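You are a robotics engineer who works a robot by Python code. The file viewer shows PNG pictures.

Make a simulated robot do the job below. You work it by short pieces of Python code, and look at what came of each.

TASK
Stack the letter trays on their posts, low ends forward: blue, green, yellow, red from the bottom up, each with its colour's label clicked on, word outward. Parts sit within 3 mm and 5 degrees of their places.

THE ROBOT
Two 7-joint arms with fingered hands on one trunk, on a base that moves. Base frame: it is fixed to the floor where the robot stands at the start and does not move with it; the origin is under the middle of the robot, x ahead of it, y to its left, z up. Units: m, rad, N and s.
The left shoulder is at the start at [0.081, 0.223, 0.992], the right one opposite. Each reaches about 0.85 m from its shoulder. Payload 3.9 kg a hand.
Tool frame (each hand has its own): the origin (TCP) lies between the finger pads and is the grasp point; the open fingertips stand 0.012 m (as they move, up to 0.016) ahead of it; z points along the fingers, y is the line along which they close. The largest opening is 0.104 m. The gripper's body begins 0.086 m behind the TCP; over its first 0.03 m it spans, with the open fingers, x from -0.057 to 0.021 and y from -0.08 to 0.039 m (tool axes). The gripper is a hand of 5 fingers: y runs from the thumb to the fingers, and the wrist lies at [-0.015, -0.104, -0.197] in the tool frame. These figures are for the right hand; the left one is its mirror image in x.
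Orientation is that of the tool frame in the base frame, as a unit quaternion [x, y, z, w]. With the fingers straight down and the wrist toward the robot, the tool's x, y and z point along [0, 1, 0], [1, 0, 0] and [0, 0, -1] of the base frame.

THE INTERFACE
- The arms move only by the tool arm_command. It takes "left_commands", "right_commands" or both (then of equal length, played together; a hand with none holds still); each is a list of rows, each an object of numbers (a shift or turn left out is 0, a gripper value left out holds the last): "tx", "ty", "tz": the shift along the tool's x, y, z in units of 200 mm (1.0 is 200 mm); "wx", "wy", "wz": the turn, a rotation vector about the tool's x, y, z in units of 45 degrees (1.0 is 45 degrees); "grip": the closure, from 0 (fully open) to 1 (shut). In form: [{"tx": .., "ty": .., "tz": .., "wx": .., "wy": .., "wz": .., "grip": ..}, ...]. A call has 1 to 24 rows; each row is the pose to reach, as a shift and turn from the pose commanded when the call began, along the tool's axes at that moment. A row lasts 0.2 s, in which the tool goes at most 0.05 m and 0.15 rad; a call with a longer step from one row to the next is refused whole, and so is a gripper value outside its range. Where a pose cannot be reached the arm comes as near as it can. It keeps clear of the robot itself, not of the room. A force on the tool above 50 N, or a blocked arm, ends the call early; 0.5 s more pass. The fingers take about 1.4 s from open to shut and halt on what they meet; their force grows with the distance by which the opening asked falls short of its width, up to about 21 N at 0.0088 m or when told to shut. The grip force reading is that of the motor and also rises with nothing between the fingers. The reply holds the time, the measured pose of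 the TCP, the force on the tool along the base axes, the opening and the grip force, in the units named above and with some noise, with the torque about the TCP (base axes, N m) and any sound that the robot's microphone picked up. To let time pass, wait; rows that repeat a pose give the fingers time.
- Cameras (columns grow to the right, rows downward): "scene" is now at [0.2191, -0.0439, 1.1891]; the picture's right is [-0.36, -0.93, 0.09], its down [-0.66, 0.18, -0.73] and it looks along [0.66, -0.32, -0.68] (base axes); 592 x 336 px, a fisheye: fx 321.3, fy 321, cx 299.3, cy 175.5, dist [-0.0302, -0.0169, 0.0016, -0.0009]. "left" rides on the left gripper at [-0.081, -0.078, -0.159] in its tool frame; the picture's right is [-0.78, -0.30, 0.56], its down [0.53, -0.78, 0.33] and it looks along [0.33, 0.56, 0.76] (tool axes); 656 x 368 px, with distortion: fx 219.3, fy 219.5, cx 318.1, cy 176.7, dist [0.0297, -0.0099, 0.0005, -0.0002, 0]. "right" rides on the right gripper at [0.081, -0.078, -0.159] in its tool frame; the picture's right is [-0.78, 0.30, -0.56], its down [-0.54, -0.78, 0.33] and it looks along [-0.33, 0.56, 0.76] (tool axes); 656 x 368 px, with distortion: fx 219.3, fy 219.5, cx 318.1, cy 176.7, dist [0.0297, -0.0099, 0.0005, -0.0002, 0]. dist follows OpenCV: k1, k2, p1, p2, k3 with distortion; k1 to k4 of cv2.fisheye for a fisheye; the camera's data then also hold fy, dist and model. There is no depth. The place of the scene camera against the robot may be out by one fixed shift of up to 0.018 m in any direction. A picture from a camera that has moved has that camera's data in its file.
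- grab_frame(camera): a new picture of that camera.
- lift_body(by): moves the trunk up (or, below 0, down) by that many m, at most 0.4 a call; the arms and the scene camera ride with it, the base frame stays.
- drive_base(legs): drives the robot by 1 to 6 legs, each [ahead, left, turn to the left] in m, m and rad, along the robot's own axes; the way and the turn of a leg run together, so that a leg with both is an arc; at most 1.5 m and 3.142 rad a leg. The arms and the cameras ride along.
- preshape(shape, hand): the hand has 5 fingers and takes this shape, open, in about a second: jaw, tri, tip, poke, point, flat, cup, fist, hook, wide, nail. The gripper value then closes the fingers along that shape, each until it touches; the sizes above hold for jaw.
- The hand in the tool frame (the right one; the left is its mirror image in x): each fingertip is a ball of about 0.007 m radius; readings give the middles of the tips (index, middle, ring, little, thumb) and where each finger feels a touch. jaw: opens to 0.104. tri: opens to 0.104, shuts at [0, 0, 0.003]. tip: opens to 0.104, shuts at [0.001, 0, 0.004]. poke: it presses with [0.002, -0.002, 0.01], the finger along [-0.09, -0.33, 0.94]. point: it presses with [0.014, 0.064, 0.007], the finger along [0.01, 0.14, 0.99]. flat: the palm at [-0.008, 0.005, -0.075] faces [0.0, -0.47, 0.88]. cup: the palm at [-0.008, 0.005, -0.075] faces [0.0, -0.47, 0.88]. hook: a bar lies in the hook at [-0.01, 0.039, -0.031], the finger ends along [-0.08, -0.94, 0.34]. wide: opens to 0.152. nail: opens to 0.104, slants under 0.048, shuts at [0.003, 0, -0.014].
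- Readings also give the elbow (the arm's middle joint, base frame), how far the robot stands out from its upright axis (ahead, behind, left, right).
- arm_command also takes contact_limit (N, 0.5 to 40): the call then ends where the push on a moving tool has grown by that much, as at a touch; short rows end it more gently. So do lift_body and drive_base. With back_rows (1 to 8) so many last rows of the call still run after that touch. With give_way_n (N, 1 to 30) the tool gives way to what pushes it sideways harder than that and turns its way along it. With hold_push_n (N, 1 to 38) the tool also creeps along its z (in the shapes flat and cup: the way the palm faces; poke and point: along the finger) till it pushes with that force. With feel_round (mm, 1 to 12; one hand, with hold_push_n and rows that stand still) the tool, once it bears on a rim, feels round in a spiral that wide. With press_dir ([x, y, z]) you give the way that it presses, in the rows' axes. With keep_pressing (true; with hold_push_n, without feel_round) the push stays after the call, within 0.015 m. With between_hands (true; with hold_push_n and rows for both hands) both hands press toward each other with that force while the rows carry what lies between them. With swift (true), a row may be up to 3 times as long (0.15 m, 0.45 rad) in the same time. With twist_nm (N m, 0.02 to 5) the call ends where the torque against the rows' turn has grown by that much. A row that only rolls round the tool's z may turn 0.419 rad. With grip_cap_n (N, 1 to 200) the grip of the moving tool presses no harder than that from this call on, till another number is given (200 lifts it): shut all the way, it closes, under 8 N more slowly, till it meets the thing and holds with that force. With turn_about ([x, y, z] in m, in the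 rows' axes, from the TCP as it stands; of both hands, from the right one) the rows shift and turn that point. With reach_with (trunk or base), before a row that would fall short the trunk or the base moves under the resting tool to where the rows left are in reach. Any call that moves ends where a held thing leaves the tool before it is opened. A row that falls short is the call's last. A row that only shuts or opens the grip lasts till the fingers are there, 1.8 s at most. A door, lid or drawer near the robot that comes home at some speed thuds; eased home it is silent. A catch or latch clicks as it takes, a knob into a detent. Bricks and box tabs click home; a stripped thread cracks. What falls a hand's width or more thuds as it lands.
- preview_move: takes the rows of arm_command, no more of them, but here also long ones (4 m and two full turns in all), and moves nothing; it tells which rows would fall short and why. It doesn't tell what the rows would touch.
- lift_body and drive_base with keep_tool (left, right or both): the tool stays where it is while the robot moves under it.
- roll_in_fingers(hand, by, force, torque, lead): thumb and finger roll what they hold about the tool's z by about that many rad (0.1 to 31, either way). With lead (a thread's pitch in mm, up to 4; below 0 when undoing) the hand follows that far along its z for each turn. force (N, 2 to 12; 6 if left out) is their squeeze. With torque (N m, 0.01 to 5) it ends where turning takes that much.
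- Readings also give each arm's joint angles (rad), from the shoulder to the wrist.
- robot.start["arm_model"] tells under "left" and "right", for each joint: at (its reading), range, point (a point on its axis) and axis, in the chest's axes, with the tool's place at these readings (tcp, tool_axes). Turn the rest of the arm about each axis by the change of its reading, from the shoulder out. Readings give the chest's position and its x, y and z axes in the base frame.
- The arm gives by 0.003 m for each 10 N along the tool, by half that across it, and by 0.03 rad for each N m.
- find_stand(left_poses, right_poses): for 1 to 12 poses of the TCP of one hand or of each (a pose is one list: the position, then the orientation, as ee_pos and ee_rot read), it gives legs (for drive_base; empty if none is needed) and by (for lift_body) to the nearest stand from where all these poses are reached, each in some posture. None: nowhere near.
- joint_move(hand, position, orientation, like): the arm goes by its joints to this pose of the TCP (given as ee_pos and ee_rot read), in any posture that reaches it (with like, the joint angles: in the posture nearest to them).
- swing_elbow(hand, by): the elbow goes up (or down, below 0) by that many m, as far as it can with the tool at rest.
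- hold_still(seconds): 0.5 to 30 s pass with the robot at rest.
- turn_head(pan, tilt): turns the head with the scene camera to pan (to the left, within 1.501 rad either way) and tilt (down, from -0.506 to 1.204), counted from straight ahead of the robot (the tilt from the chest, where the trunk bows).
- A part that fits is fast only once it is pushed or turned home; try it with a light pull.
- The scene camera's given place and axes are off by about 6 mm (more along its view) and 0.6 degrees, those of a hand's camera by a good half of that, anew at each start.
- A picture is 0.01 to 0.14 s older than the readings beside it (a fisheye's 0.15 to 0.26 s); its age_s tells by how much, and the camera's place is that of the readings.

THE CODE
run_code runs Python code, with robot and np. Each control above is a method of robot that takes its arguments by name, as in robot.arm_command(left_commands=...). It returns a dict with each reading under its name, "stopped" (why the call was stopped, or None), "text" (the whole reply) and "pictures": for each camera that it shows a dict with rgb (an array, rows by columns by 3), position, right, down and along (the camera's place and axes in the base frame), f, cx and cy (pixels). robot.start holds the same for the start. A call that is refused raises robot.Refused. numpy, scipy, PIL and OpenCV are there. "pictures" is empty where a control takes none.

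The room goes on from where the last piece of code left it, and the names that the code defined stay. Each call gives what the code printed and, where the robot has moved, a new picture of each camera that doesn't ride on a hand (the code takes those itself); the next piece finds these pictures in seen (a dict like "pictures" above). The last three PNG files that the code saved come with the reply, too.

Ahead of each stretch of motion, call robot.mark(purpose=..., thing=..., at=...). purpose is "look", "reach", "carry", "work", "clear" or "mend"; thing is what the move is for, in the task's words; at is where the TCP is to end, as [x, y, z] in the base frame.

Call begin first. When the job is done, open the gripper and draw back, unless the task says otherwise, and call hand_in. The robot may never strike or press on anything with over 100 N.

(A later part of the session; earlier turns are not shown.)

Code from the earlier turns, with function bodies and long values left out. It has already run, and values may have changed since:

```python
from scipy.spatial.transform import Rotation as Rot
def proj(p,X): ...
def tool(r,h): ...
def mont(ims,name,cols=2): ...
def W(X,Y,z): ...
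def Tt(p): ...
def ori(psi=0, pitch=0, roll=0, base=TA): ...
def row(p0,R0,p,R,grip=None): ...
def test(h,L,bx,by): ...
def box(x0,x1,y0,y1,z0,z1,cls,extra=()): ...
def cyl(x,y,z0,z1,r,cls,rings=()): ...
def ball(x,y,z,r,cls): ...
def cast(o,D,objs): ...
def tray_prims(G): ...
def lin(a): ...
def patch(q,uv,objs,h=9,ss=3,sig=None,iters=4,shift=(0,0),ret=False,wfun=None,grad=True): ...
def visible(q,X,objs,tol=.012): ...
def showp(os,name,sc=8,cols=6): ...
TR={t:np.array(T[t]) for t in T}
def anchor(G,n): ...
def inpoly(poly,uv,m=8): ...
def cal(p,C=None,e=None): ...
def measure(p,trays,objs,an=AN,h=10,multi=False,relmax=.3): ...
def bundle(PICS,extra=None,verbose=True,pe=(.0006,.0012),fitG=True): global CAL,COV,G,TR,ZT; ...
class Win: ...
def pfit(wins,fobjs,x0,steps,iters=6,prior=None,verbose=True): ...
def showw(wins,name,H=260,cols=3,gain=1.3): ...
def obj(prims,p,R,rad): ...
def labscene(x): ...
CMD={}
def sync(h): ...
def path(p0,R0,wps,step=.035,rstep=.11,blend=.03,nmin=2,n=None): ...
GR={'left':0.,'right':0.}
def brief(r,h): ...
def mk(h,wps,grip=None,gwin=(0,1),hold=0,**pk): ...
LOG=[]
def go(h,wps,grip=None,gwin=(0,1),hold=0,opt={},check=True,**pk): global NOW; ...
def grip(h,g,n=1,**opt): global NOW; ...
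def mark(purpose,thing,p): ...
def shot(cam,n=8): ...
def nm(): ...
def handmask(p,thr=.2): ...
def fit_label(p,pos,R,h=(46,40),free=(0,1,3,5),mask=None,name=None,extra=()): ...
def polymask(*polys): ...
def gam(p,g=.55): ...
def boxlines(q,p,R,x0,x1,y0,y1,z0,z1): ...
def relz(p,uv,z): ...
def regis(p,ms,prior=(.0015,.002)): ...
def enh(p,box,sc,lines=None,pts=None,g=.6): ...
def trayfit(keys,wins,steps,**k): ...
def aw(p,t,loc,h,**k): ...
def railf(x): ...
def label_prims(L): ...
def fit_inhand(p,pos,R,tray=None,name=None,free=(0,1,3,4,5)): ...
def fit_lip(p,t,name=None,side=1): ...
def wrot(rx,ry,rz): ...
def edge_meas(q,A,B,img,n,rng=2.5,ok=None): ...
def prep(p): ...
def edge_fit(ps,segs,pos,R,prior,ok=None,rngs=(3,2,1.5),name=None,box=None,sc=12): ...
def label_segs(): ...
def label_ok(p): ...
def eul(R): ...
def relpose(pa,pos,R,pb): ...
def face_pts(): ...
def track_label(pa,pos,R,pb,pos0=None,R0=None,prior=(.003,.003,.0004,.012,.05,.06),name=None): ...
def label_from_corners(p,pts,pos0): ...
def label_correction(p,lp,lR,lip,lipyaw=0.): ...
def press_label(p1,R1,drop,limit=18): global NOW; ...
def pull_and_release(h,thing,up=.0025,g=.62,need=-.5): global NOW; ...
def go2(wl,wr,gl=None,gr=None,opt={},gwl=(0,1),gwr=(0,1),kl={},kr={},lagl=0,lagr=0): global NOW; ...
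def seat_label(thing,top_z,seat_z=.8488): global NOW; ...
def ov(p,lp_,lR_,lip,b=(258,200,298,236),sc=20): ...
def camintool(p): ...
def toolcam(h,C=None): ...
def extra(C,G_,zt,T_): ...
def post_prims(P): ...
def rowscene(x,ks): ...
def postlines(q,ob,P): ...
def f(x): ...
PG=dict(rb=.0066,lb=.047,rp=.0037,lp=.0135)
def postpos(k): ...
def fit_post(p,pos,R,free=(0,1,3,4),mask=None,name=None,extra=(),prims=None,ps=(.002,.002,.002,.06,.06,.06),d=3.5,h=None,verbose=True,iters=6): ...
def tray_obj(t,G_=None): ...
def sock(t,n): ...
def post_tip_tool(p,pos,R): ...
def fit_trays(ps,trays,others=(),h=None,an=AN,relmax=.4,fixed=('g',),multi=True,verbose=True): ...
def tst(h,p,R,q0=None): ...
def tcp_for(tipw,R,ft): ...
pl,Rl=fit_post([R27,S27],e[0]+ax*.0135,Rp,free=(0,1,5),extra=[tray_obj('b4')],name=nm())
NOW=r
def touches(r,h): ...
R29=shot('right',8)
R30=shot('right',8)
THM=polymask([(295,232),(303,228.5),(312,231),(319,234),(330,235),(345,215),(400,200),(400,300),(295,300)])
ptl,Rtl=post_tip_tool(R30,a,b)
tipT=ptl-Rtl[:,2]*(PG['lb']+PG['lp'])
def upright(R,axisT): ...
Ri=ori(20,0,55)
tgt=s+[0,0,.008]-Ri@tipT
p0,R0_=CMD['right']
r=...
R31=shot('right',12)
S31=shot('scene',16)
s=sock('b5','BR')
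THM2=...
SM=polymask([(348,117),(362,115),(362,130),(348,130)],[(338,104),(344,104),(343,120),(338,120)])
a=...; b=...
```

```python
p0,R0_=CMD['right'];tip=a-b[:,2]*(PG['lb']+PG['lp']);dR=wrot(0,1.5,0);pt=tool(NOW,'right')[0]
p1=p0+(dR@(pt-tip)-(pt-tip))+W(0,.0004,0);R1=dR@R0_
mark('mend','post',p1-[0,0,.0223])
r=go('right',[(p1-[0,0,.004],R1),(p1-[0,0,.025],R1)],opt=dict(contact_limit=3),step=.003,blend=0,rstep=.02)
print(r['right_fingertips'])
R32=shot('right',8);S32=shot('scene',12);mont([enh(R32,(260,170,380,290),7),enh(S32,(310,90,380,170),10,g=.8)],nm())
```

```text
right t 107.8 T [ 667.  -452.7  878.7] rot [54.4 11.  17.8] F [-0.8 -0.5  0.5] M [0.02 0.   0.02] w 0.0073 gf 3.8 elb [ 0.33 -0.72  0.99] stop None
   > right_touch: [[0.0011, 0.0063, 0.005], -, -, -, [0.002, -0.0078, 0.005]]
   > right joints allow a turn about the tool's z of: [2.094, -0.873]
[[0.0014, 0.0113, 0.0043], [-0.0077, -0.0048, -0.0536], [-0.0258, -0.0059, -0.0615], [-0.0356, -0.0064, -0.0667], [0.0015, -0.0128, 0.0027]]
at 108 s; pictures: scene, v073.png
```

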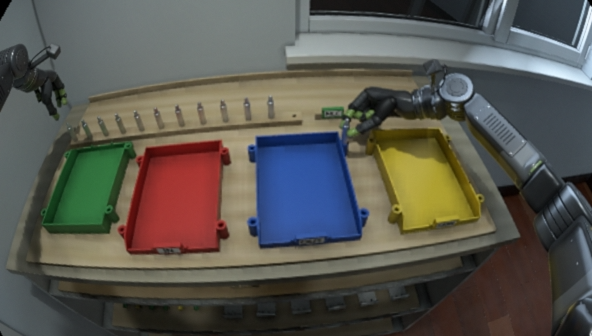

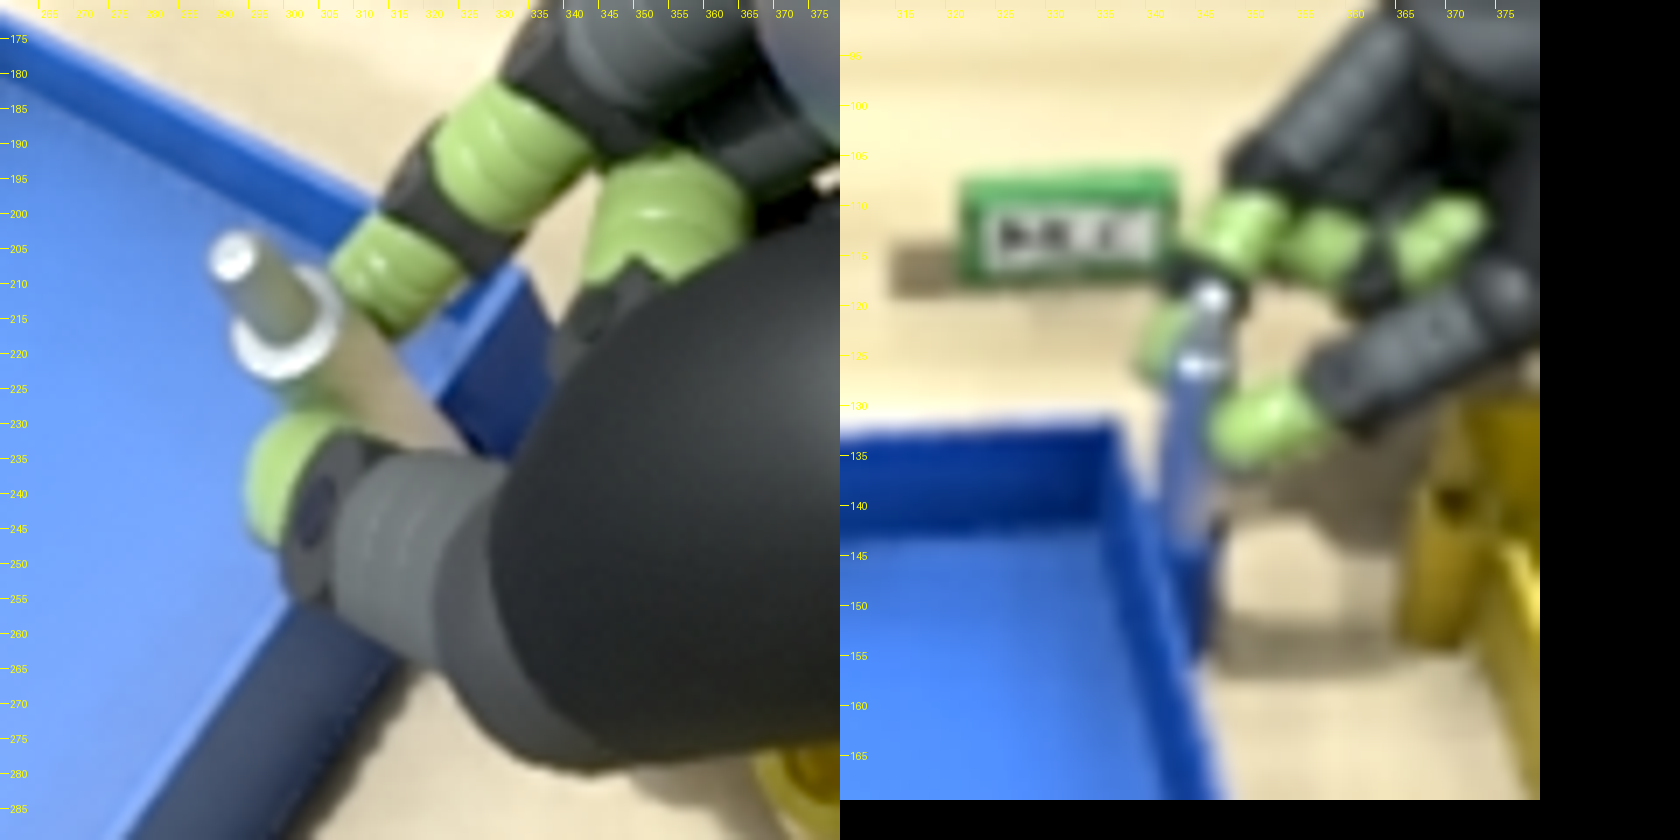

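```python
a31,b31=a,b
fit_trays([S32,R32],['b5'],fixed=('g','r2','y2'));s=sock('b5','BR');print(Tt(s))
a,b=relpose(R31,a31,b31,R32);print(Tt(a))
SM=polymask([(346,126),(362,122),(362,140),(346,140)],[(336,114),(342.5,114),(341.5,128),(336,128)])
a,b=fit_post([R32,S32],a+[0,0,.001],b,free=(0,1,2,3,4),mask=[THM2,SM],extra=[tray_obj('b5')],name=nm(),ps=(.002,.002,.003,.04,.04,.04))
```

```text
b5 [ 579.7 -355.7] -0.5
scene 25 [ 0.1  0.   0.1 -0.2 -0.3  0.3]
right 19 [-0.4  0.6  0.4  1.4 -2.   0. ]
rms 0.59
[ 0.6638 -0.4484  0.8473]
[ 0.6639 -0.4471  0.8908]
post shoulder [ 663.7 -447.   892.2] tip [ 665.5 -447.3  832.7] lean [-1.7  0.3] sd [ 0.2  0.4  0.5 14.5 10.5]
at 108 s; pictures: v074.png
```

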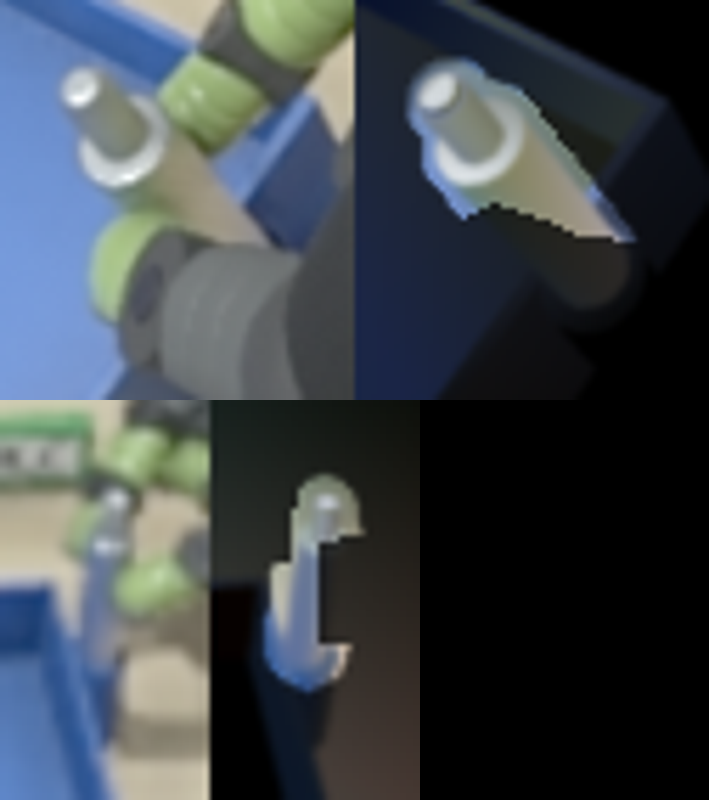

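```python
p0,R0_=CMD['right'];mark('work','post',p0-[0,0,.002])
r=robot.arm_command(right_commands=[row(p0,R0_,p0-[0,0,z],R0_) for z in(.002,.004,.004,.004)]);NOW=r;brief(r,'right');CMD['right']=(p0-[0,0,.004],R0_)
R33=shot('right',6)
p0,R0_=CMD['right']
r=robot.arm_command(right_commands=[row(p0,R0_,p0+[0,0,z],R0_) for z in(.003,.006,.006,.006,.006)]);NOW=r;brief(r,'right');CMD['right']=(p0+[0,0,.006],R0_)
R34=shot('right',6);mont([enh(R33,(260,170,380,290),7),enh(R34,(260,170,380,290),7)],nm())
```

```text
right t 109.1 T [ 666.7 -452.1  876.2] rot [54.6 10.7 17.9] F [ 0.5 -1.1  3.9] M [0.01 0.01 0.  ] w 0.006 gf 7.2 elb [ 0.33 -0.72  0.98] stop None
   > left_mean force: [-0.14, 0.19, -0.03]
   > right_mean force: [0.15, -1.02, 3.74]
   > right_touch: [[0.0014, 0.0065, 0.0053], -, -, -, [0.0027, -0.0083, 0.0049]]
   > right joints allow a turn about the tool's z of: [2.094, -0.873]
right t 110.2 T [ 668.2 -453.7  878.6] rot [54.4 10.9 17.8] F [-0.2  0.2 -1.4] M [-0.01 -0.    0.  ] w 0.0077 gf 3.1 elb [ 0.33 -0.72  0.99] stop None
   > left_mean force: [0.0, 0.15, -0.19]
   > right_mean force: [-0.16, -0.14, -0.1]
   > right_touch: [[0.0008, 0.0056, 0.0043], -, -, -, [0.0002, -0.0072, 0.0055]]
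   > right joints allow a turn about the tool's z of: [2.094, -0.873]
at 110 s; pictures: scene, v075.png
```

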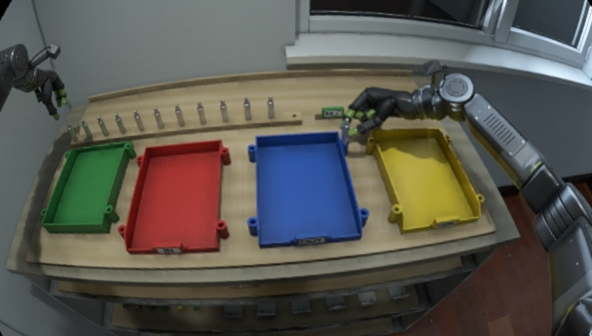

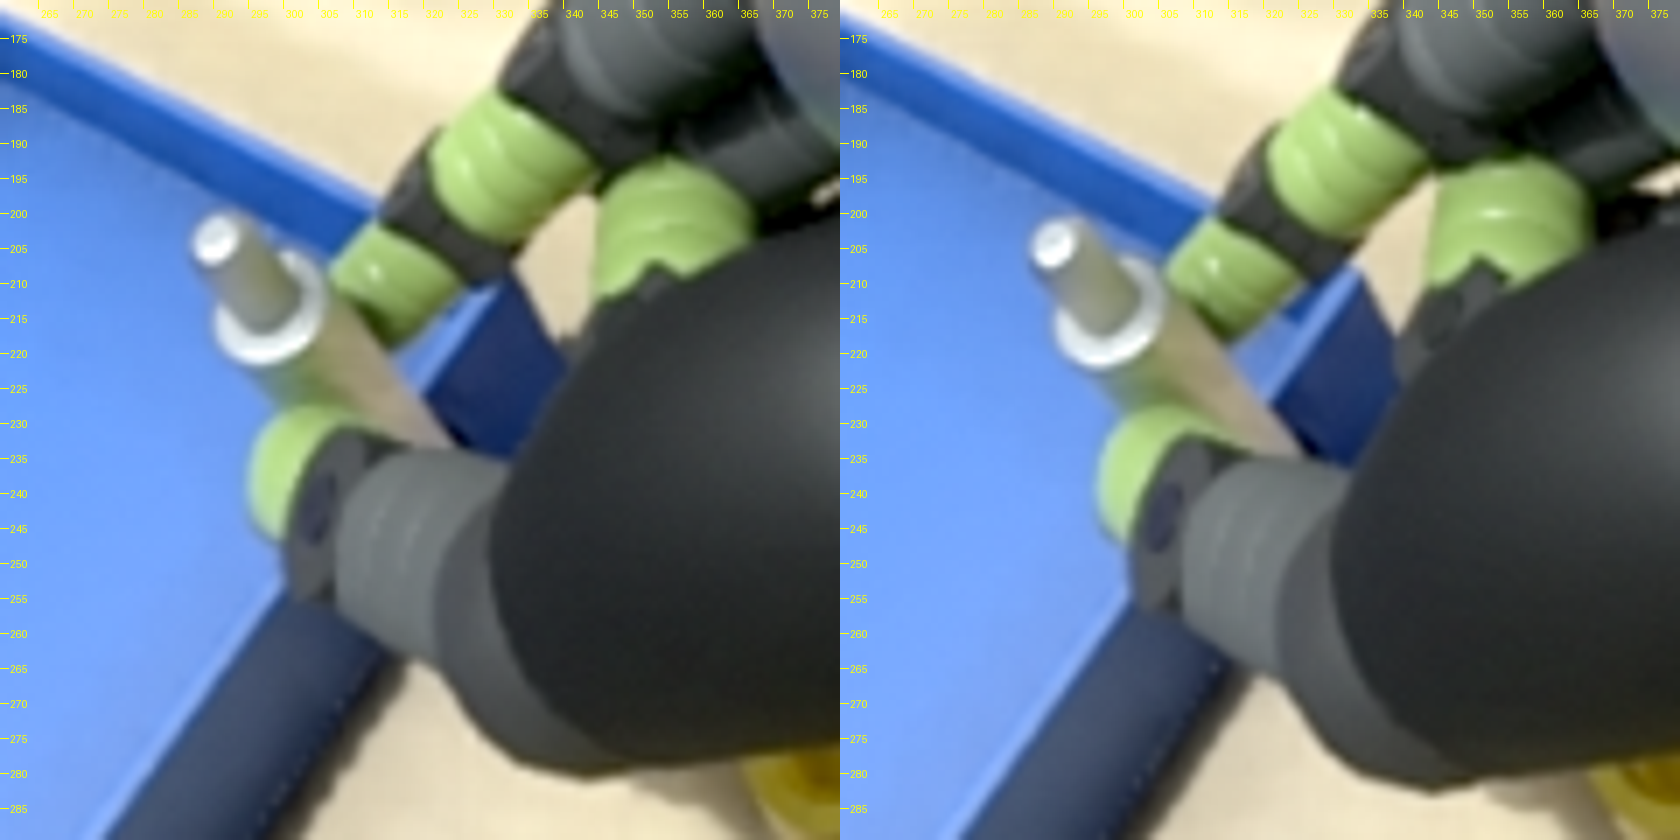

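```python
p0,R0_=CMD['right'];mark('clear','post',p0+[0,0,.045])
r=robot.arm_command(right_commands=[row(p0,R0_,p0-[0,0,.003],R0_),row(p0,R0_,p0-[0,0,.003],R0_,.68)]);NOW=r;GR['right']=.68;sync('right');brief(r,'right')
p0,R0_=CMD['right'];top=sock('b5','BR')+[0,0,PG['lb']+PG['lp']-.0005];Rv=ori(20)
hov=top+[0,0,.008]-Rv@[.001,0,.012]
mark('work','post',hov-[0,0,.008])
r=go('right',[(p0+W(0,-.006,.045),ori(20,0,48)),(hov+[0,0,.012],ori(20,0,10)),(hov,Rv)],grip=1.,gwin=(.4,.85),step=.025,rstep=.12,hold=1)
print(r['right_fingertips'])
R35=shot('right',10);S35=shot('scene',10);fit_trays([S35,R35],['b5'],fixed=('g','r2','y2'));s=sock('b5','BR')
o=obj([],s+[0,0,PG['lb']],np.eye(3),1)
mont([enh(R35,(250,180,350,280),8,lines=postlines(cal(R35),o,PG)),enh(S35,(310,90,380,170),10,g=.8,lines=postlines(cal(S35),o,PG))],nm())
```

```text
right t 112.0 T [ 667.5 -454.3  876.2] rot [54.4 10.9 17.8] F [-0.4 -0.1  0.3] M [-0.01 -0.01 -0.03] w 0.0342 gf 0.0 elb [ 0.33 -0.72  0.98] stop None
   > right joints allow a turn about the tool's z of: [2.094, -0.873]
right t 114.9 T [ 664.5 -446.5  928.9] rot [ 0.2  0.  19.7] F [ 1.1  0.3 -0.5] M [ 0.02 -0.02 -0.01] w 0.0 gf 7.0 elb [ 0.37 -0.72  1.08] stop None
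   > right joints allow a turn about the tool's z of: [2.618, -1.92]
[[0.0023, 0.0049, 0.0033], [-0.0086, -0.0039, -0.0465], [-0.0254, -0.0072, -0.0543], [-0.036, -0.0093, -0.0619], [-0.0002, -0.007, 0.0035]]
b5 [ 579.7 -355.6] -0.42
scene 27 [ 0.1  0.   0.  -0.1 -0.3  0.1]
right 5 [-1.7  0.6 -0.1 -0.2 -0.9 -0. ]
rms 0.9
at 115 s; pictures: scene, v076.png
```

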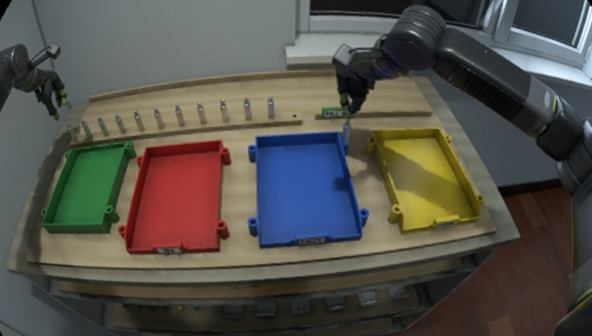

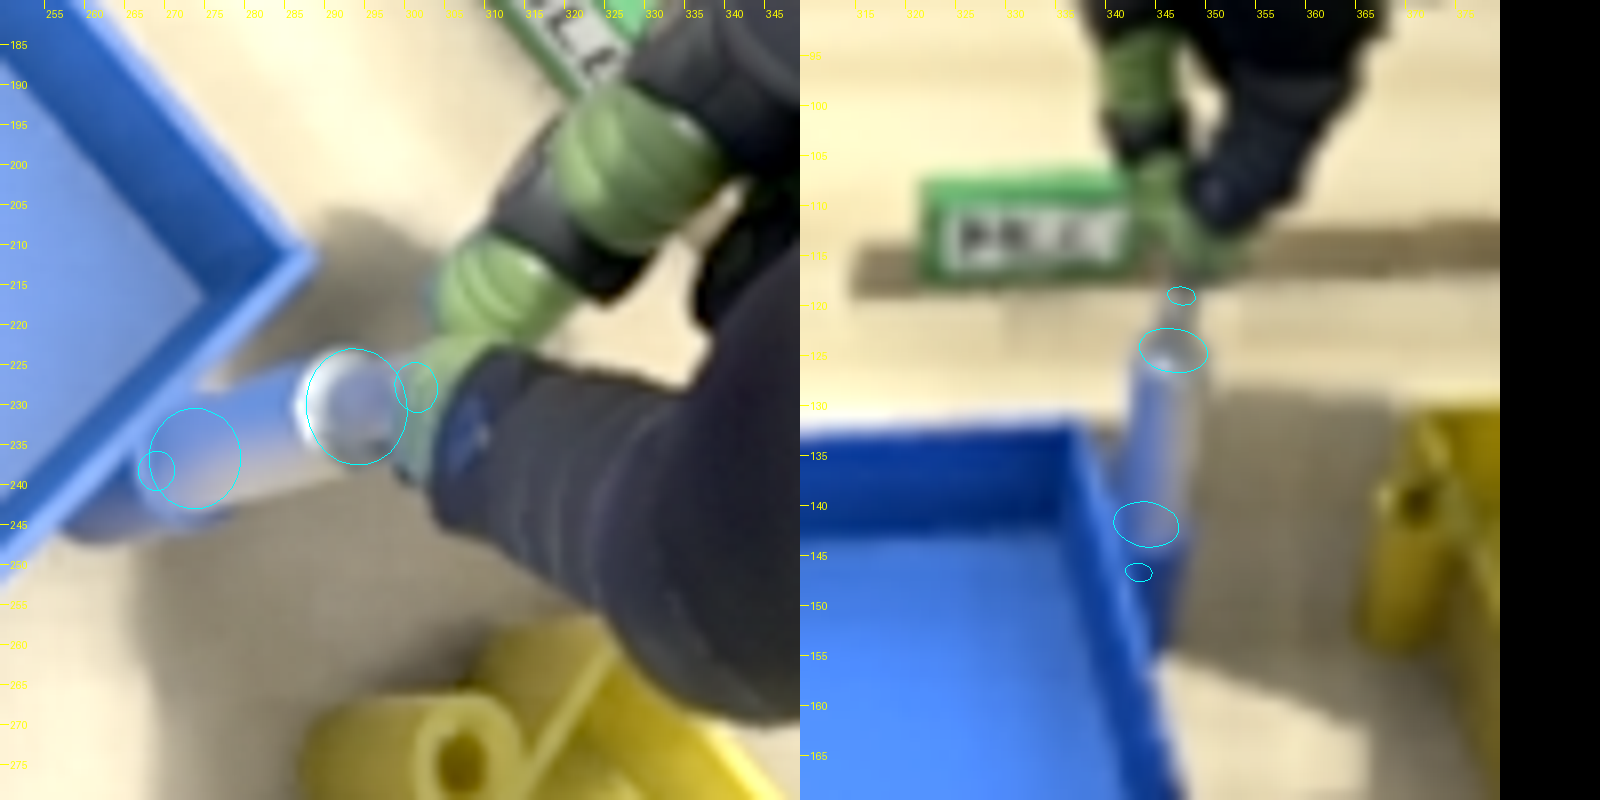

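```python
import inspect
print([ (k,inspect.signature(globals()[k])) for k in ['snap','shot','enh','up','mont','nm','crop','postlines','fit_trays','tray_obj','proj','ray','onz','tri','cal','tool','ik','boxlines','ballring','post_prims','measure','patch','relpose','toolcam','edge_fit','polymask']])
ps=shot('scene',3);pr=shot('right',3);pl=shot('left',3)
from PIL import Image
for p in [ps,pr,pl]:
    im=Image.fromarray(np.clip(p['rgb'],0,255).astype(np.uint8));im=im.resize((im.width*2,im.height*2),Image.LANCZOS);n=nm();im.save(n);print(n)
```

```text
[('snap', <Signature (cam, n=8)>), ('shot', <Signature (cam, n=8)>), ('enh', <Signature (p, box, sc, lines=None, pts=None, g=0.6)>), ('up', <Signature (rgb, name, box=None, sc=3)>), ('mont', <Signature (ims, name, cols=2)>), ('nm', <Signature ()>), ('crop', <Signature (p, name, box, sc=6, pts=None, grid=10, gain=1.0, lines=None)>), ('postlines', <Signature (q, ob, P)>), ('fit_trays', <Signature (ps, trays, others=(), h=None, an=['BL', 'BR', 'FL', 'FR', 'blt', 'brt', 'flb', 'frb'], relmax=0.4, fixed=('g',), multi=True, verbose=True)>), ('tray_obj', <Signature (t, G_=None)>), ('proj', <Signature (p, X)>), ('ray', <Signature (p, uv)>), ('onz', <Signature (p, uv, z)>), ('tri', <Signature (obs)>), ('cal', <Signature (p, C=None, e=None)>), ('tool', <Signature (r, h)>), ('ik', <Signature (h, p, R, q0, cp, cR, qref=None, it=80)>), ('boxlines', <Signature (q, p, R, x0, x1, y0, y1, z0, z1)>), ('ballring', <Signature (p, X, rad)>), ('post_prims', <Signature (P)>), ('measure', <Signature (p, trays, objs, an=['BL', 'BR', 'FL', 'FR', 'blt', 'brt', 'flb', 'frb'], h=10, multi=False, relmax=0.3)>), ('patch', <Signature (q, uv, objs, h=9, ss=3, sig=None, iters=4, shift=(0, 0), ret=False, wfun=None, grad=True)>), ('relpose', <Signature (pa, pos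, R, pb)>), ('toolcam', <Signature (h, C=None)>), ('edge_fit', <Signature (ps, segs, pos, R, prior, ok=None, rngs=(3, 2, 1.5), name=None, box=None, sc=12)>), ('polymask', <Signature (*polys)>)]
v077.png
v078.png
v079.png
at 115 s; pictures: v077.png, v078.png, v079.png
```

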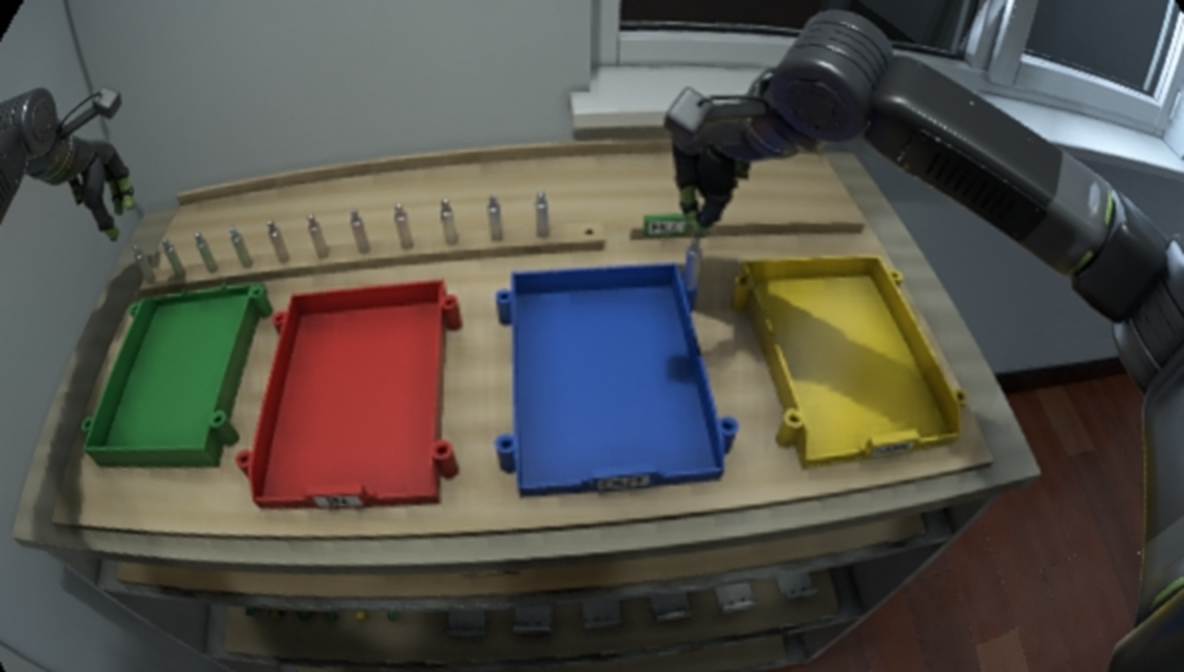

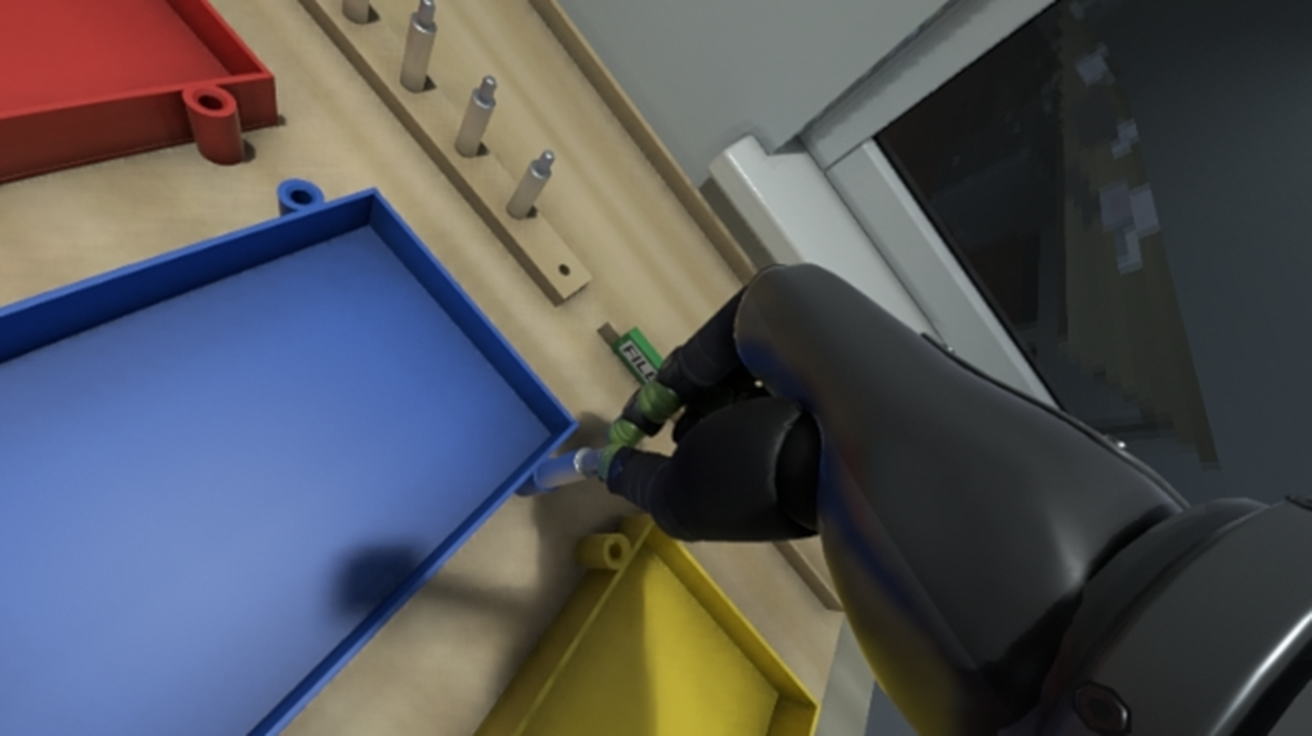

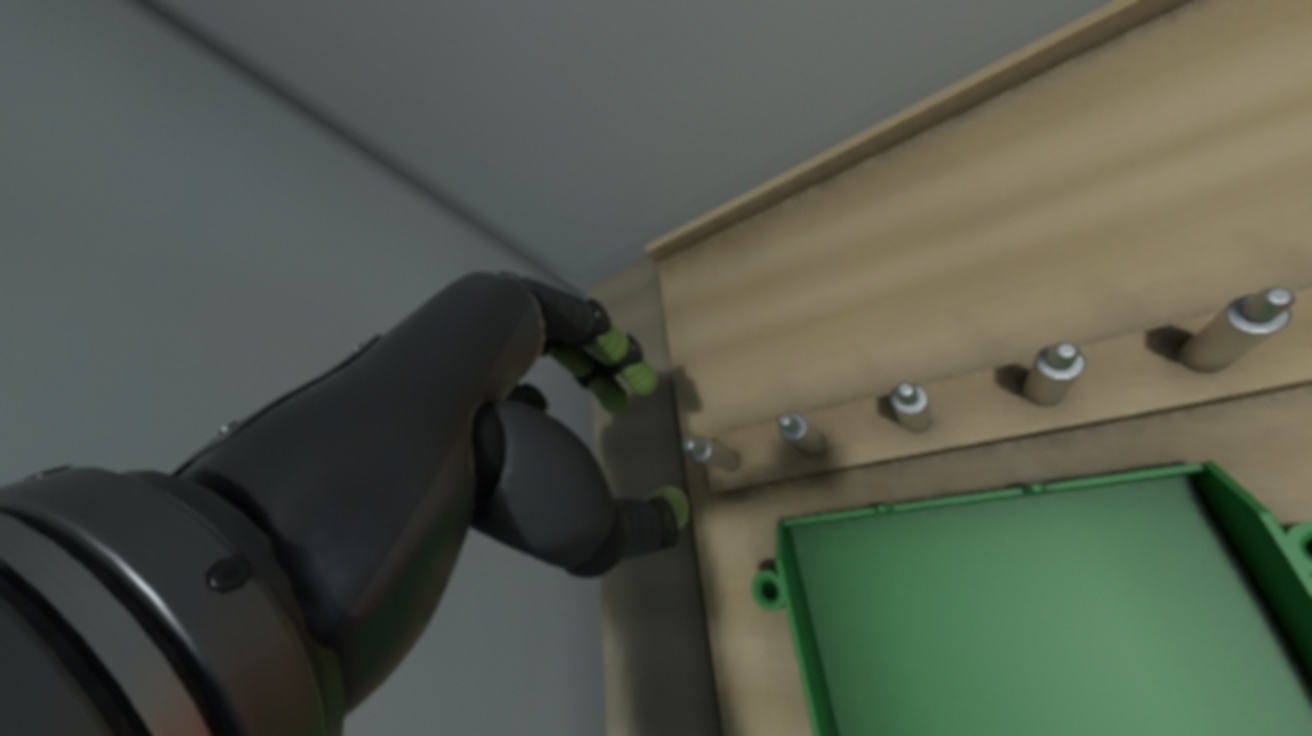

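```python
h='right'
p0,R0=tool(NOW,h)
sBR=sock('b5','BR');print(Tt(sBR)*1000,Tt(p0)*1000)
mid=np.mean(np.array(NOW['right_fingertips'])[[0,4]],0);print(mid,Tt(p0+R0@mid)*1000)
print(CMD['right'][0],p0)
pg=sBR+np.array([0,0,.046+.0135])-ori(20)@np.array([mid[0],mid[1],.0105])
print(Tt(pg)*1000)
```

```text
[ 663.9727 -448.1604  847.2568] [ 664.5154 -446.4644  928.9   ]
[ 0.001  -0.0011  0.0034] [ 663.1703 -445.821   925.5027]
[ 0.5926 -0.5403  0.9263] [ 0.5933 -0.5375  0.9289]
[ 665.3185 -448.7879  917.2568]
at 115 s; pictures: none, as the robot has not moved
```

```python
pr=shot('right',8)
res=fit_post(pr,sBR+np.array([0,0,.045]),np.eye(3),name=nm())
print(res if not isinstance(res,tuple) else [np.round(x,4) if isinstance(x,np.ndarray) else x for x in res])
```

```text
post shoulder [ 664.8 -449.   892.3] tip [ 663.4 -447.2  832.8] lean [ 1.4 -1.7] sd [ 0.3  0.2 10.6 10.1]
[array([ 0.5932, -0.54  ,  0.8923]), array([[ 0.9998,  0.0003,  0.0194],
       [ 0.0003,  0.9995, -0.0329],
       [-0.0194,  0.0329,  0.9993]])]
at 115 s; pictures: v080.png
```

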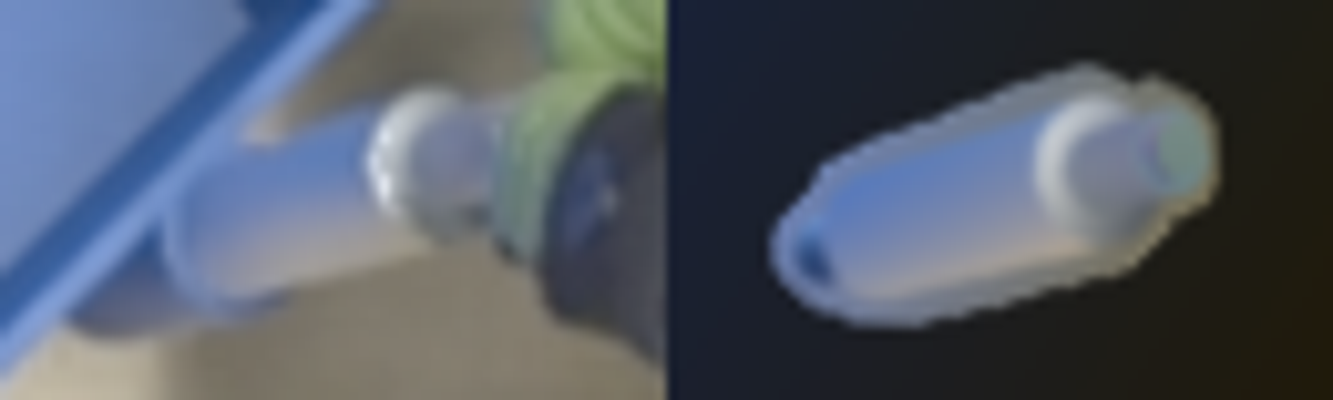

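```python
pt,Rt_=post_tip_tool(pr,res[0]+np.array([0,0,.0135]),res[1]);print(pt*1000)
print(LOG[-1] if len(LOG) else None)
```

```text
[-1.7289 -1.2908 22.9081]
{'stopped': None, 'text': "clock: 114.9\nleft_ee_pos: [0.7915, 0.0954, 0.9397]\nleft_ee_rot: [0.666, 0.746, -0.002, -0.003]\nleft_wrist_force: [-0.8, -1.2, 0.0]\nleft_wrist_torque: [0.01, 0.0, 0.01]\nleft_width: 0.0419\nleft_gripper_force: 0.0\nleft_shape: tri\nleft_fingertips: [[-0.009, 0.0286, 0.0044], [0.009, 0.0276, 0.0037], [0.0248, -0.007, -0.0547], [0.0362, -0.0079, -0.0621], [0.0001, -0.0288, 0.0018]]\nleft_joint angles: [1.623, 0.763, -1.264, 0.7, 1.22, -1.086, 0.194]\nleft_elbow: [0.3876, 0.0957, 1.0993]\nright_ee_pos: [0.5933, -0.5375, 0.9289]\nright_ee_rot: [0.633, 0.774, 0.001, -0.001]\nright_wrist_force: [1.1, 0.1, -0.5]\nright_wrist_torque: [0.02, -0.02, -0.01]\nright_width: 0.0\nright_gripper_force: 7.0\nright_shape: tip\nright_fingertips: [[0.0023, 0.0049, 0.0033], [-0.0086, -0.0039, -0.0465], [-0.0254, -0.0072, -0.0543], [-0.036, -0.0093, -0.0619], [-0.0002, -0.007, 0.0035]]\nright_joint angles: [1.574, 0.761, -1.374, 1.674, 1.161, -1.157, 0.609]\nright_elbow: [0.2579, -0.7688, 1.0836]\nright joints allow a turn about the tool's z of: [2.618, -1.92]\ntrunk travel left (down, up): [-0.226, 0.166]\nrobot x, y, heading: [0.0382, -0.2938, -0.141]\nstands out: [0.753, 0.404, 0.56, 0.507]\nchest position: [0.0371, -0.2926, 1.1104]\nchest axes: [[0.9845, -0.1428, -0.1021], [0.1435, 0.9897, -0.0007], [0.1012, -0.0139, 0.9948]]\nhead pan, tilt: [-0.101, 0.759]", 'clock': 114.9, 'left_ee_pos': [0.7915, 0.0954, 0.9397], 'left_ee_rot': [0.666, 0.746, -0.002, -0.003], 'left_wrist_force': [-0.8, -1.2, 0.0], 'left_wrist_torque': [0.01, 0.0, 0.01], 'left_width': 0.0419, 'left_gripper_force': 0.0, 'left_shape':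 'tri', 'left_fingertips': [[-0.009, 0.0286, 0.0044], [0.009, 0.0276, 0.0037], [0.0248, -0.007, -0.0547], [0.0362, -0.0079, -0.0621], [0.0001, -0.0288, 0.0018]], 'left_joint angles': [1.623, 0.763, -1.264, 0.7, 1.22, -1.086, 0.194], 'left_elbow': [0.3876, 0.0957, 1.0993], 'right_ee_pos': [0.5933, -0.5375, 0.9289], 'right_ee_rot': [0.633, 0.774, 0.001, -0.001], 'right_wrist_force': [1.1, 0.1, -0.5], 'right_wrist_torque': [0.02, -0.02, -0.01], 'right_width': 0.0, 'right_gripper_force': 7.0, 'right_shape': 'tip', 'right_fingertips': [[0.0023, 0.0049, 0.0033], [-0.0086, -0.0039, -0.0465], [-0.0254, -0.0072, -0.0543], [-0.036, -0.0093, -0.0619], [-0.0002, -0.007, 0.0035]], 'right_joint angles': [1.574, 0.761, -1.374, 1.674, 1.161, -1.157, 0.609], 'right_elbow': [0.2579, -0.7688, 1.0836], "right joints allow a turn about the tool's z of": [2.618, -1.92], 'trunk travel left (down, up)': [-0.226, 0.166], 'robot x, y, heading': [0.0382, -0.2938, -0.141], 'stands out': [0.753, 0.404, 0.56, 0.507], 'chest position': [0.0371, -0.2926, 1.1104], 'chest axes': [[0.9845, -0.1428, -0.1021], [0.1435, 0.9897, -0.0007], [0.1012, -0.0139, 0.9948]], 'head pan, tilt': [-0.101, 0.759], 'pictures': {}}
at 115 s; pictures: none, as the robot has not moved
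```

```python
h='right'
pc,Rc=CMD[h]
p1=pc+Rc@np.array([-.0027,-.0002,.005])
p2=p1+np.array([0,0,-.024])
mark('work','post in the blue tray, press home',p2)
r=go(h,[(p1,Rc),(p2,Rc)],opt=dict(contact_limit=18),step=.004)
print(r['text'][:1200])
```

```text
right t 117.3 T [ 667.1 -448.   914.8] rot [ 0.6 -0.7 19.9] F [-0.1  0.9  3.2] M [ 0.01 -0.01  0.02] w 0.0 gf 4.5 elb [ 0.37 -0.72  1.08] stop stopped in row 9 (right hand): the force on the tool changed by as much as was asked; the commanded pose now lies on the row's line, as far along as the tool got
   > right joints allow a turn about the tool's z of: [2.618, -1.92]
   > stopped in row 9 (right hand): the force on the tool changed by as much as was asked; the commanded pose now lies on the row's line, as far along as the tool got
clock: 117.3
left_ee_pos: [0.7917, 0.0953, 0.9394]
left_ee_rot: [0.666, 0.746, -0.002, -0.003]
left_wrist_force: [0.3, 0.9, -0.6]
left_wrist_torque: [0.01, 0.01, -0.01]
left_width: 0.0419
left_gripper_force: 0.0
left_shape: tri
left_fingertips: [[-0.009, 0.0286, 0.0044], [0.009, 0.0276, 0.0037], [0.0248, -0.007, -0.0547], [0.0362, -0.0079, -0.0621], [0.0001, -0.0288, 0.0018]]
left_joint angles: [1.623, 0.761, -1.264, 0.698, 1.22, -1.086, 0.192]
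left_elbow: [0.3854, 0.0958, 1.1016]
right_ee_pos: [0.5956, -0.5394, 0.9148]
right_ee_rot: [0.632, 0.775, 0.008, 0.001]
right_wrist_force: [0.0, 0.9, 3.2]
right_wrist_torque: [0.01, -0.01, 0.02]
right_width: 0.0
right_gripper_force: 4.5
right_shape: tip
right_fingertips: [[0.0023, 0.0033, 0.0038], [-0.0092, -0.0023, -0.0551], [-0.0246, -0.0052, -0.0623], [-0.0369, -0.0065, -0.0682], [-0.0002, -0.007, 0.0035]]
right_joint angles: [1.539, 0.77, -1.368, 1.672, 1.136, -1.124, 0.604]
right_elbow: [0.2577, -0.7684, 1.0766]
right joints allow a turn about the tool's z of: [2.618, -1.92]
trunk travel left (down, up): [-0.226, 0.166]
robot x, y, heading: [0.0383, -0.2938, -0.143]
stands out: [0.754, 0.404, 0.56, 0.509]
chest position: [0.037, -0.2925
at 117 s; pictures: scene
```

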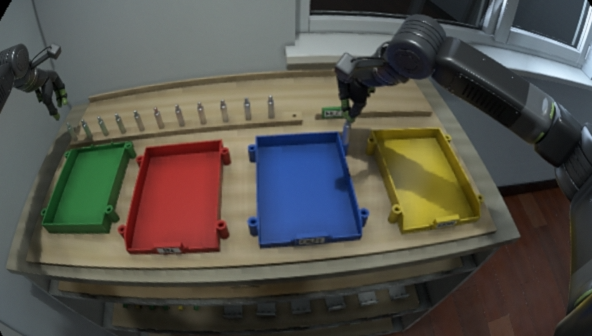

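```python
pr2=shot('right',8)
print(r['text'][1200:])
im1=enh(pr,(240,205,320,260),10);im2=enh(pr2,(240,205,320,260),10)
mont([im1,im2],nm(),2)
```

```text
, 1.1102]
chest axes: [[0.9845, -0.1429, -0.102], [0.1436, 0.9896, -0.0008], [0.1011, -0.0139, 0.9948]]
head pan, tilt: [-0.101, 0.759]
stopped in row 9 (right hand): the force on the tool changed by as much as was asked; the commanded pose now lies on the row's line, as far along as the tool got
at 117 s; pictures: v081.png
```

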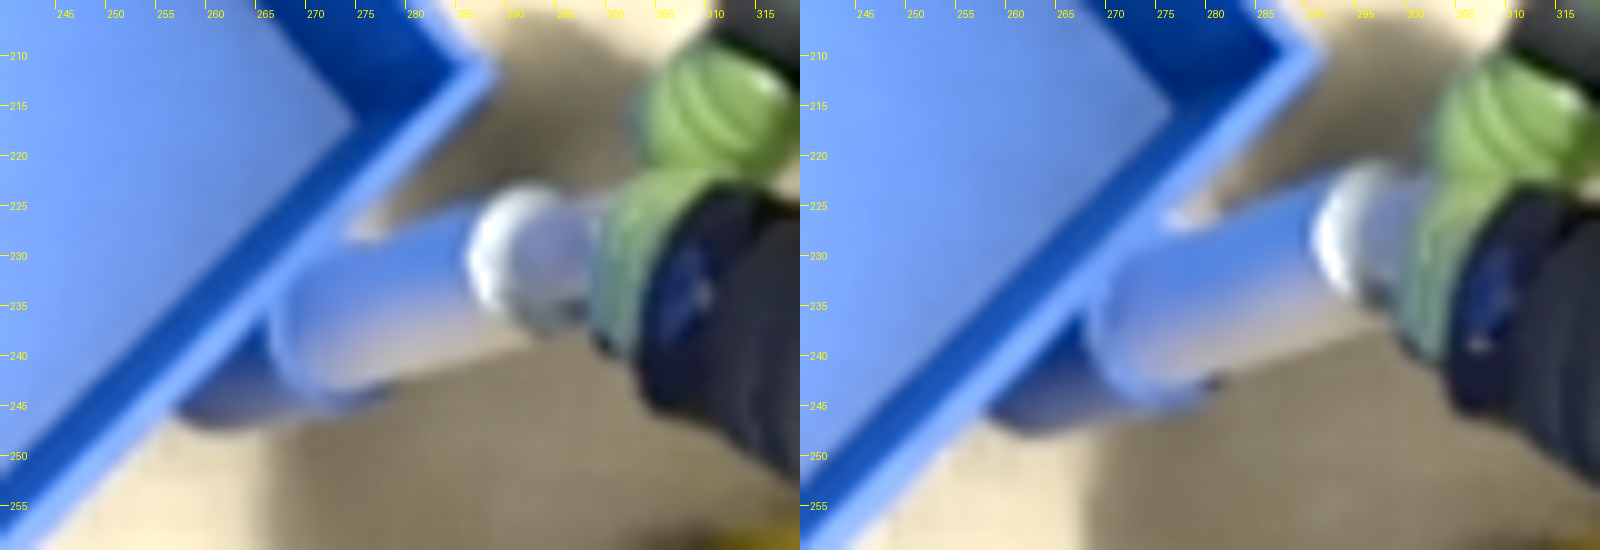

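```python
h='right';sync(h)
res2=fit_post(pr2,sBR+np.array([0,0,.045]),np.eye(3),name=None)
pt,_=post_tip_tool(pr2,res2[0]+np.array([0,0,-.014]),res2[1]);print('grasp pt in tool',pt*1000)
pc,Rc=CMD[h]
pg=pc+Rc@(pt-np.array([.0005,0,.0035]))
print(Tt(pg)*1000,Tt(pc)*1000)
```

```text
post shoulder [ 664.3 -448.1  892.3] tip [ 661.8 -446.4  832.8] lean [ 2.3 -1.7] sd [ 0.3  0.2 11.4 11.7]
grasp pt in tool [ 0.4515 -3.0764 36.1797]
[ 664.5134 -448.6902  882.0822] [ 667.065  -448.0134  914.8   ]
at 117 s; pictures: none, as the robot has not moved
```

```python
h='right'
mark('work','post in the blue tray, light pull check',pg)
R20=ori(20)
pa=np.array([pg[0],pg[1],pc[2]+.003])
r=go(h,[(pa,R20)],grip=.70,hold=1)
r=go(h,[(pg,R20)],step=.015)
r=grip(h,1.0,1,grip_cap_n=7)
print(r['right_fingertips'],[ (k,v) for k,v in r.items() if 'touch' in k or 'feel' in k])
r0=robot.hold_still(seconds=.5);print(r0['right_wrist_force'],r0['right_ee_pos'])
r=go(h,[(pg+np.array([0,0,.006]),R20)],step=.003,hold=3)
print(r['right_wrist_force'],r['right_ee_pos'])
pr3=shot('right',8)
enh(pr3,(240,195,340,270),10).save(nm())
```

```text
right t 118.5 T [ 663.6 -450.8  915. ] rot [-0.2  0.5 19.9] F [0.5 0.1 0.3] M [ 0.   -0.02  0.05] w 0.0301 gf 0.1 elb [ 0.36 -0.72  1.08] stop None
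   > right joints allow a turn about the tool's z of: [2.618, -1.92]
right t 119.6 T [ 662.5 -451.5  880. ] rot [-0.2  0.5 19.9] F [ 0.1  0.2 -0.5] M [0.01 0.01 0.  ] w 0.0301 gf 0.1 elb [ 0.36 -0.72  1.06] stop None
   > right joints allow a turn about the tool's z of: [2.618, -1.92]
right t 121.1 T [ 662.6 -451.6  879.7] rot [-0.2  0.5 19.9] F [ 1.4  0.3 -0.4] M [ 0.01 -0.03  0.02] w 0.0089 gf 7.0 elb [ 0.36 -0.72  1.06] stop None
   > left_mean force: [0.09, -0.06, -0.04]
   > right_mean force: [0.27, 0.07, 0.17]
   > right_touch: [[0.0008, 0.0059, 0.0031], -, -, -, [0.0019, -0.0076, 0.0033]]
   > right joints allow a turn about the tool's z of: [2.618, -1.92]
   tips [[-0.0002, 0.0114, 0.0039], [-0.0082, -0.0026, -0.0522], [-0.025, -0.0067, -0.0587], [-0.0358, -0.0081, -0.0657], [-0.0005, -0.013, 0.0037]]
[[-0.0002, 0.0114, 0.0039], [-0.0082, -0.0026, -0.0522], [-0.025, -0.0067, -0.0587], [-0.0358, -0.0081, -0.0657], [-0.0005, -0.013, 0.0037]] [('right_touch', [[0.0008, 0.0059, 0.0031], None, None, None, [0.0019, -0.0076, 0.0033]])]
[1.2, -0.1, 0.3] [0.5907, -0.5424, 0.8797]
right t 123.2 T [ 662.6 -452.7  885. ] rot [-0.2  0.5 19.9] F [ 0.3  0.2 -0.8] M [-0.02 -0.    0.02] w 0.0067 gf 2.7 elb [ 0.36 -0.72  1.07] stop None
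   > left_mean force: [-0.04, 0.19, -0.02]
   > right_mean force: [0.04, -0.04, -0.27]
   > right_touch: [[0.0023, 0.0069, 0.0046], -, -, -, [0.004, -0.0075, 0.0032]]
   > right joints allow a turn about the tool's z of: [2.618, -1.92]
[0.3, 0.2, -0.8] [0.5905, -0.5434, 0.885]
at 123 s; pictures: scene, v082.png
```

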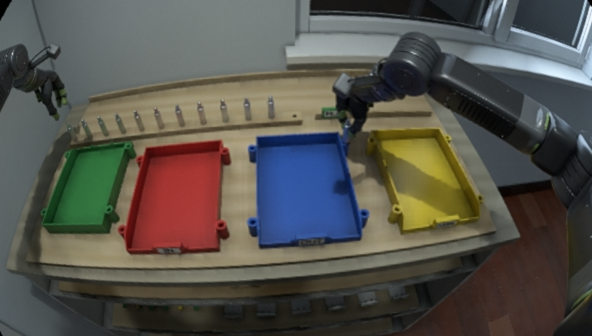

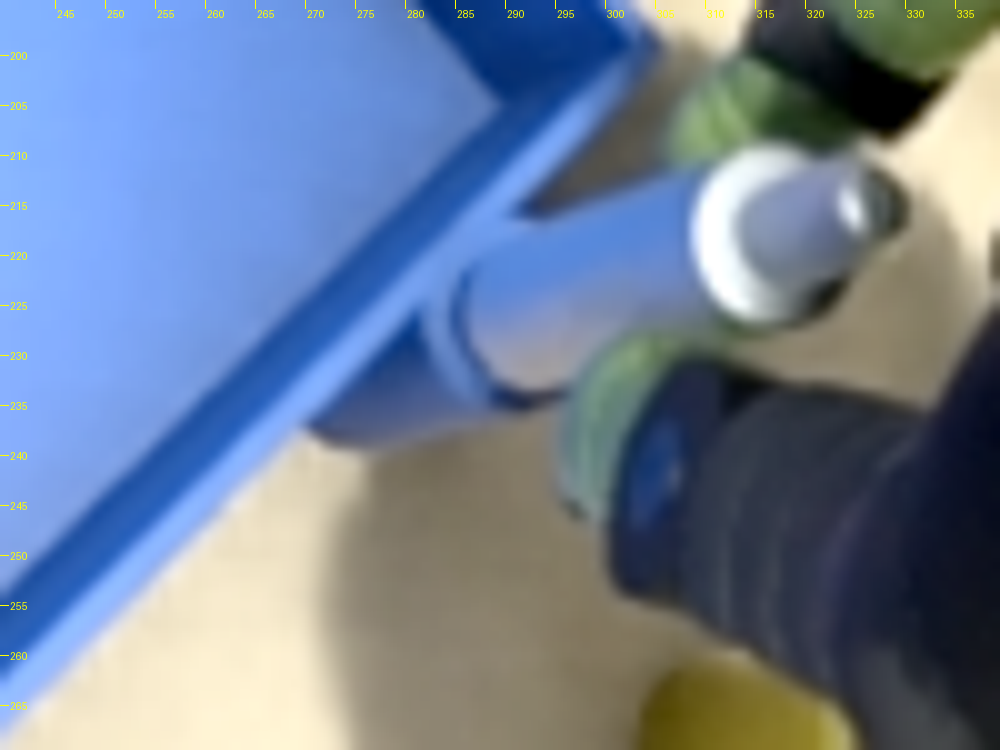

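```python
h='right'
mark('work','post in the blue tray, seat again',pg)
r=go(h,[(pg+np.array([0,0,-.003]),R20)],step=.003,opt=dict(contact_limit=3))
pr4=shot('right',6)
enh(pr4,(240,195,340,270),10).save(nm())
```

```text
right t 125.0 T [ 663.2 -451.8  878. ] rot [-0.3  0.4 19.9] F [ 0.8 -1.1  1.7] M [ 0.   -0.01  0.01] w 0.0059 gf 4.8 elb [ 0.36 -0.72  1.06] stop stopped in row 5 (right hand): the force on the tool changed by as much as was asked; the commanded pose now lies on the row's line, as far along as the tool got
   > right_touch: [[0.0011, 0.0068, 0.0055], -, -, -, [0.0024, -0.0063, 0.0036]]
   > right joints allow a turn about the tool's z of: [2.618, -1.92]
   > stopped in row 5 (right hand): the force on the tool changed by as much as was asked; the commanded pose now lies on the row's line, as far along as the tool got
at 125 s; pictures: scene, v083.png
```

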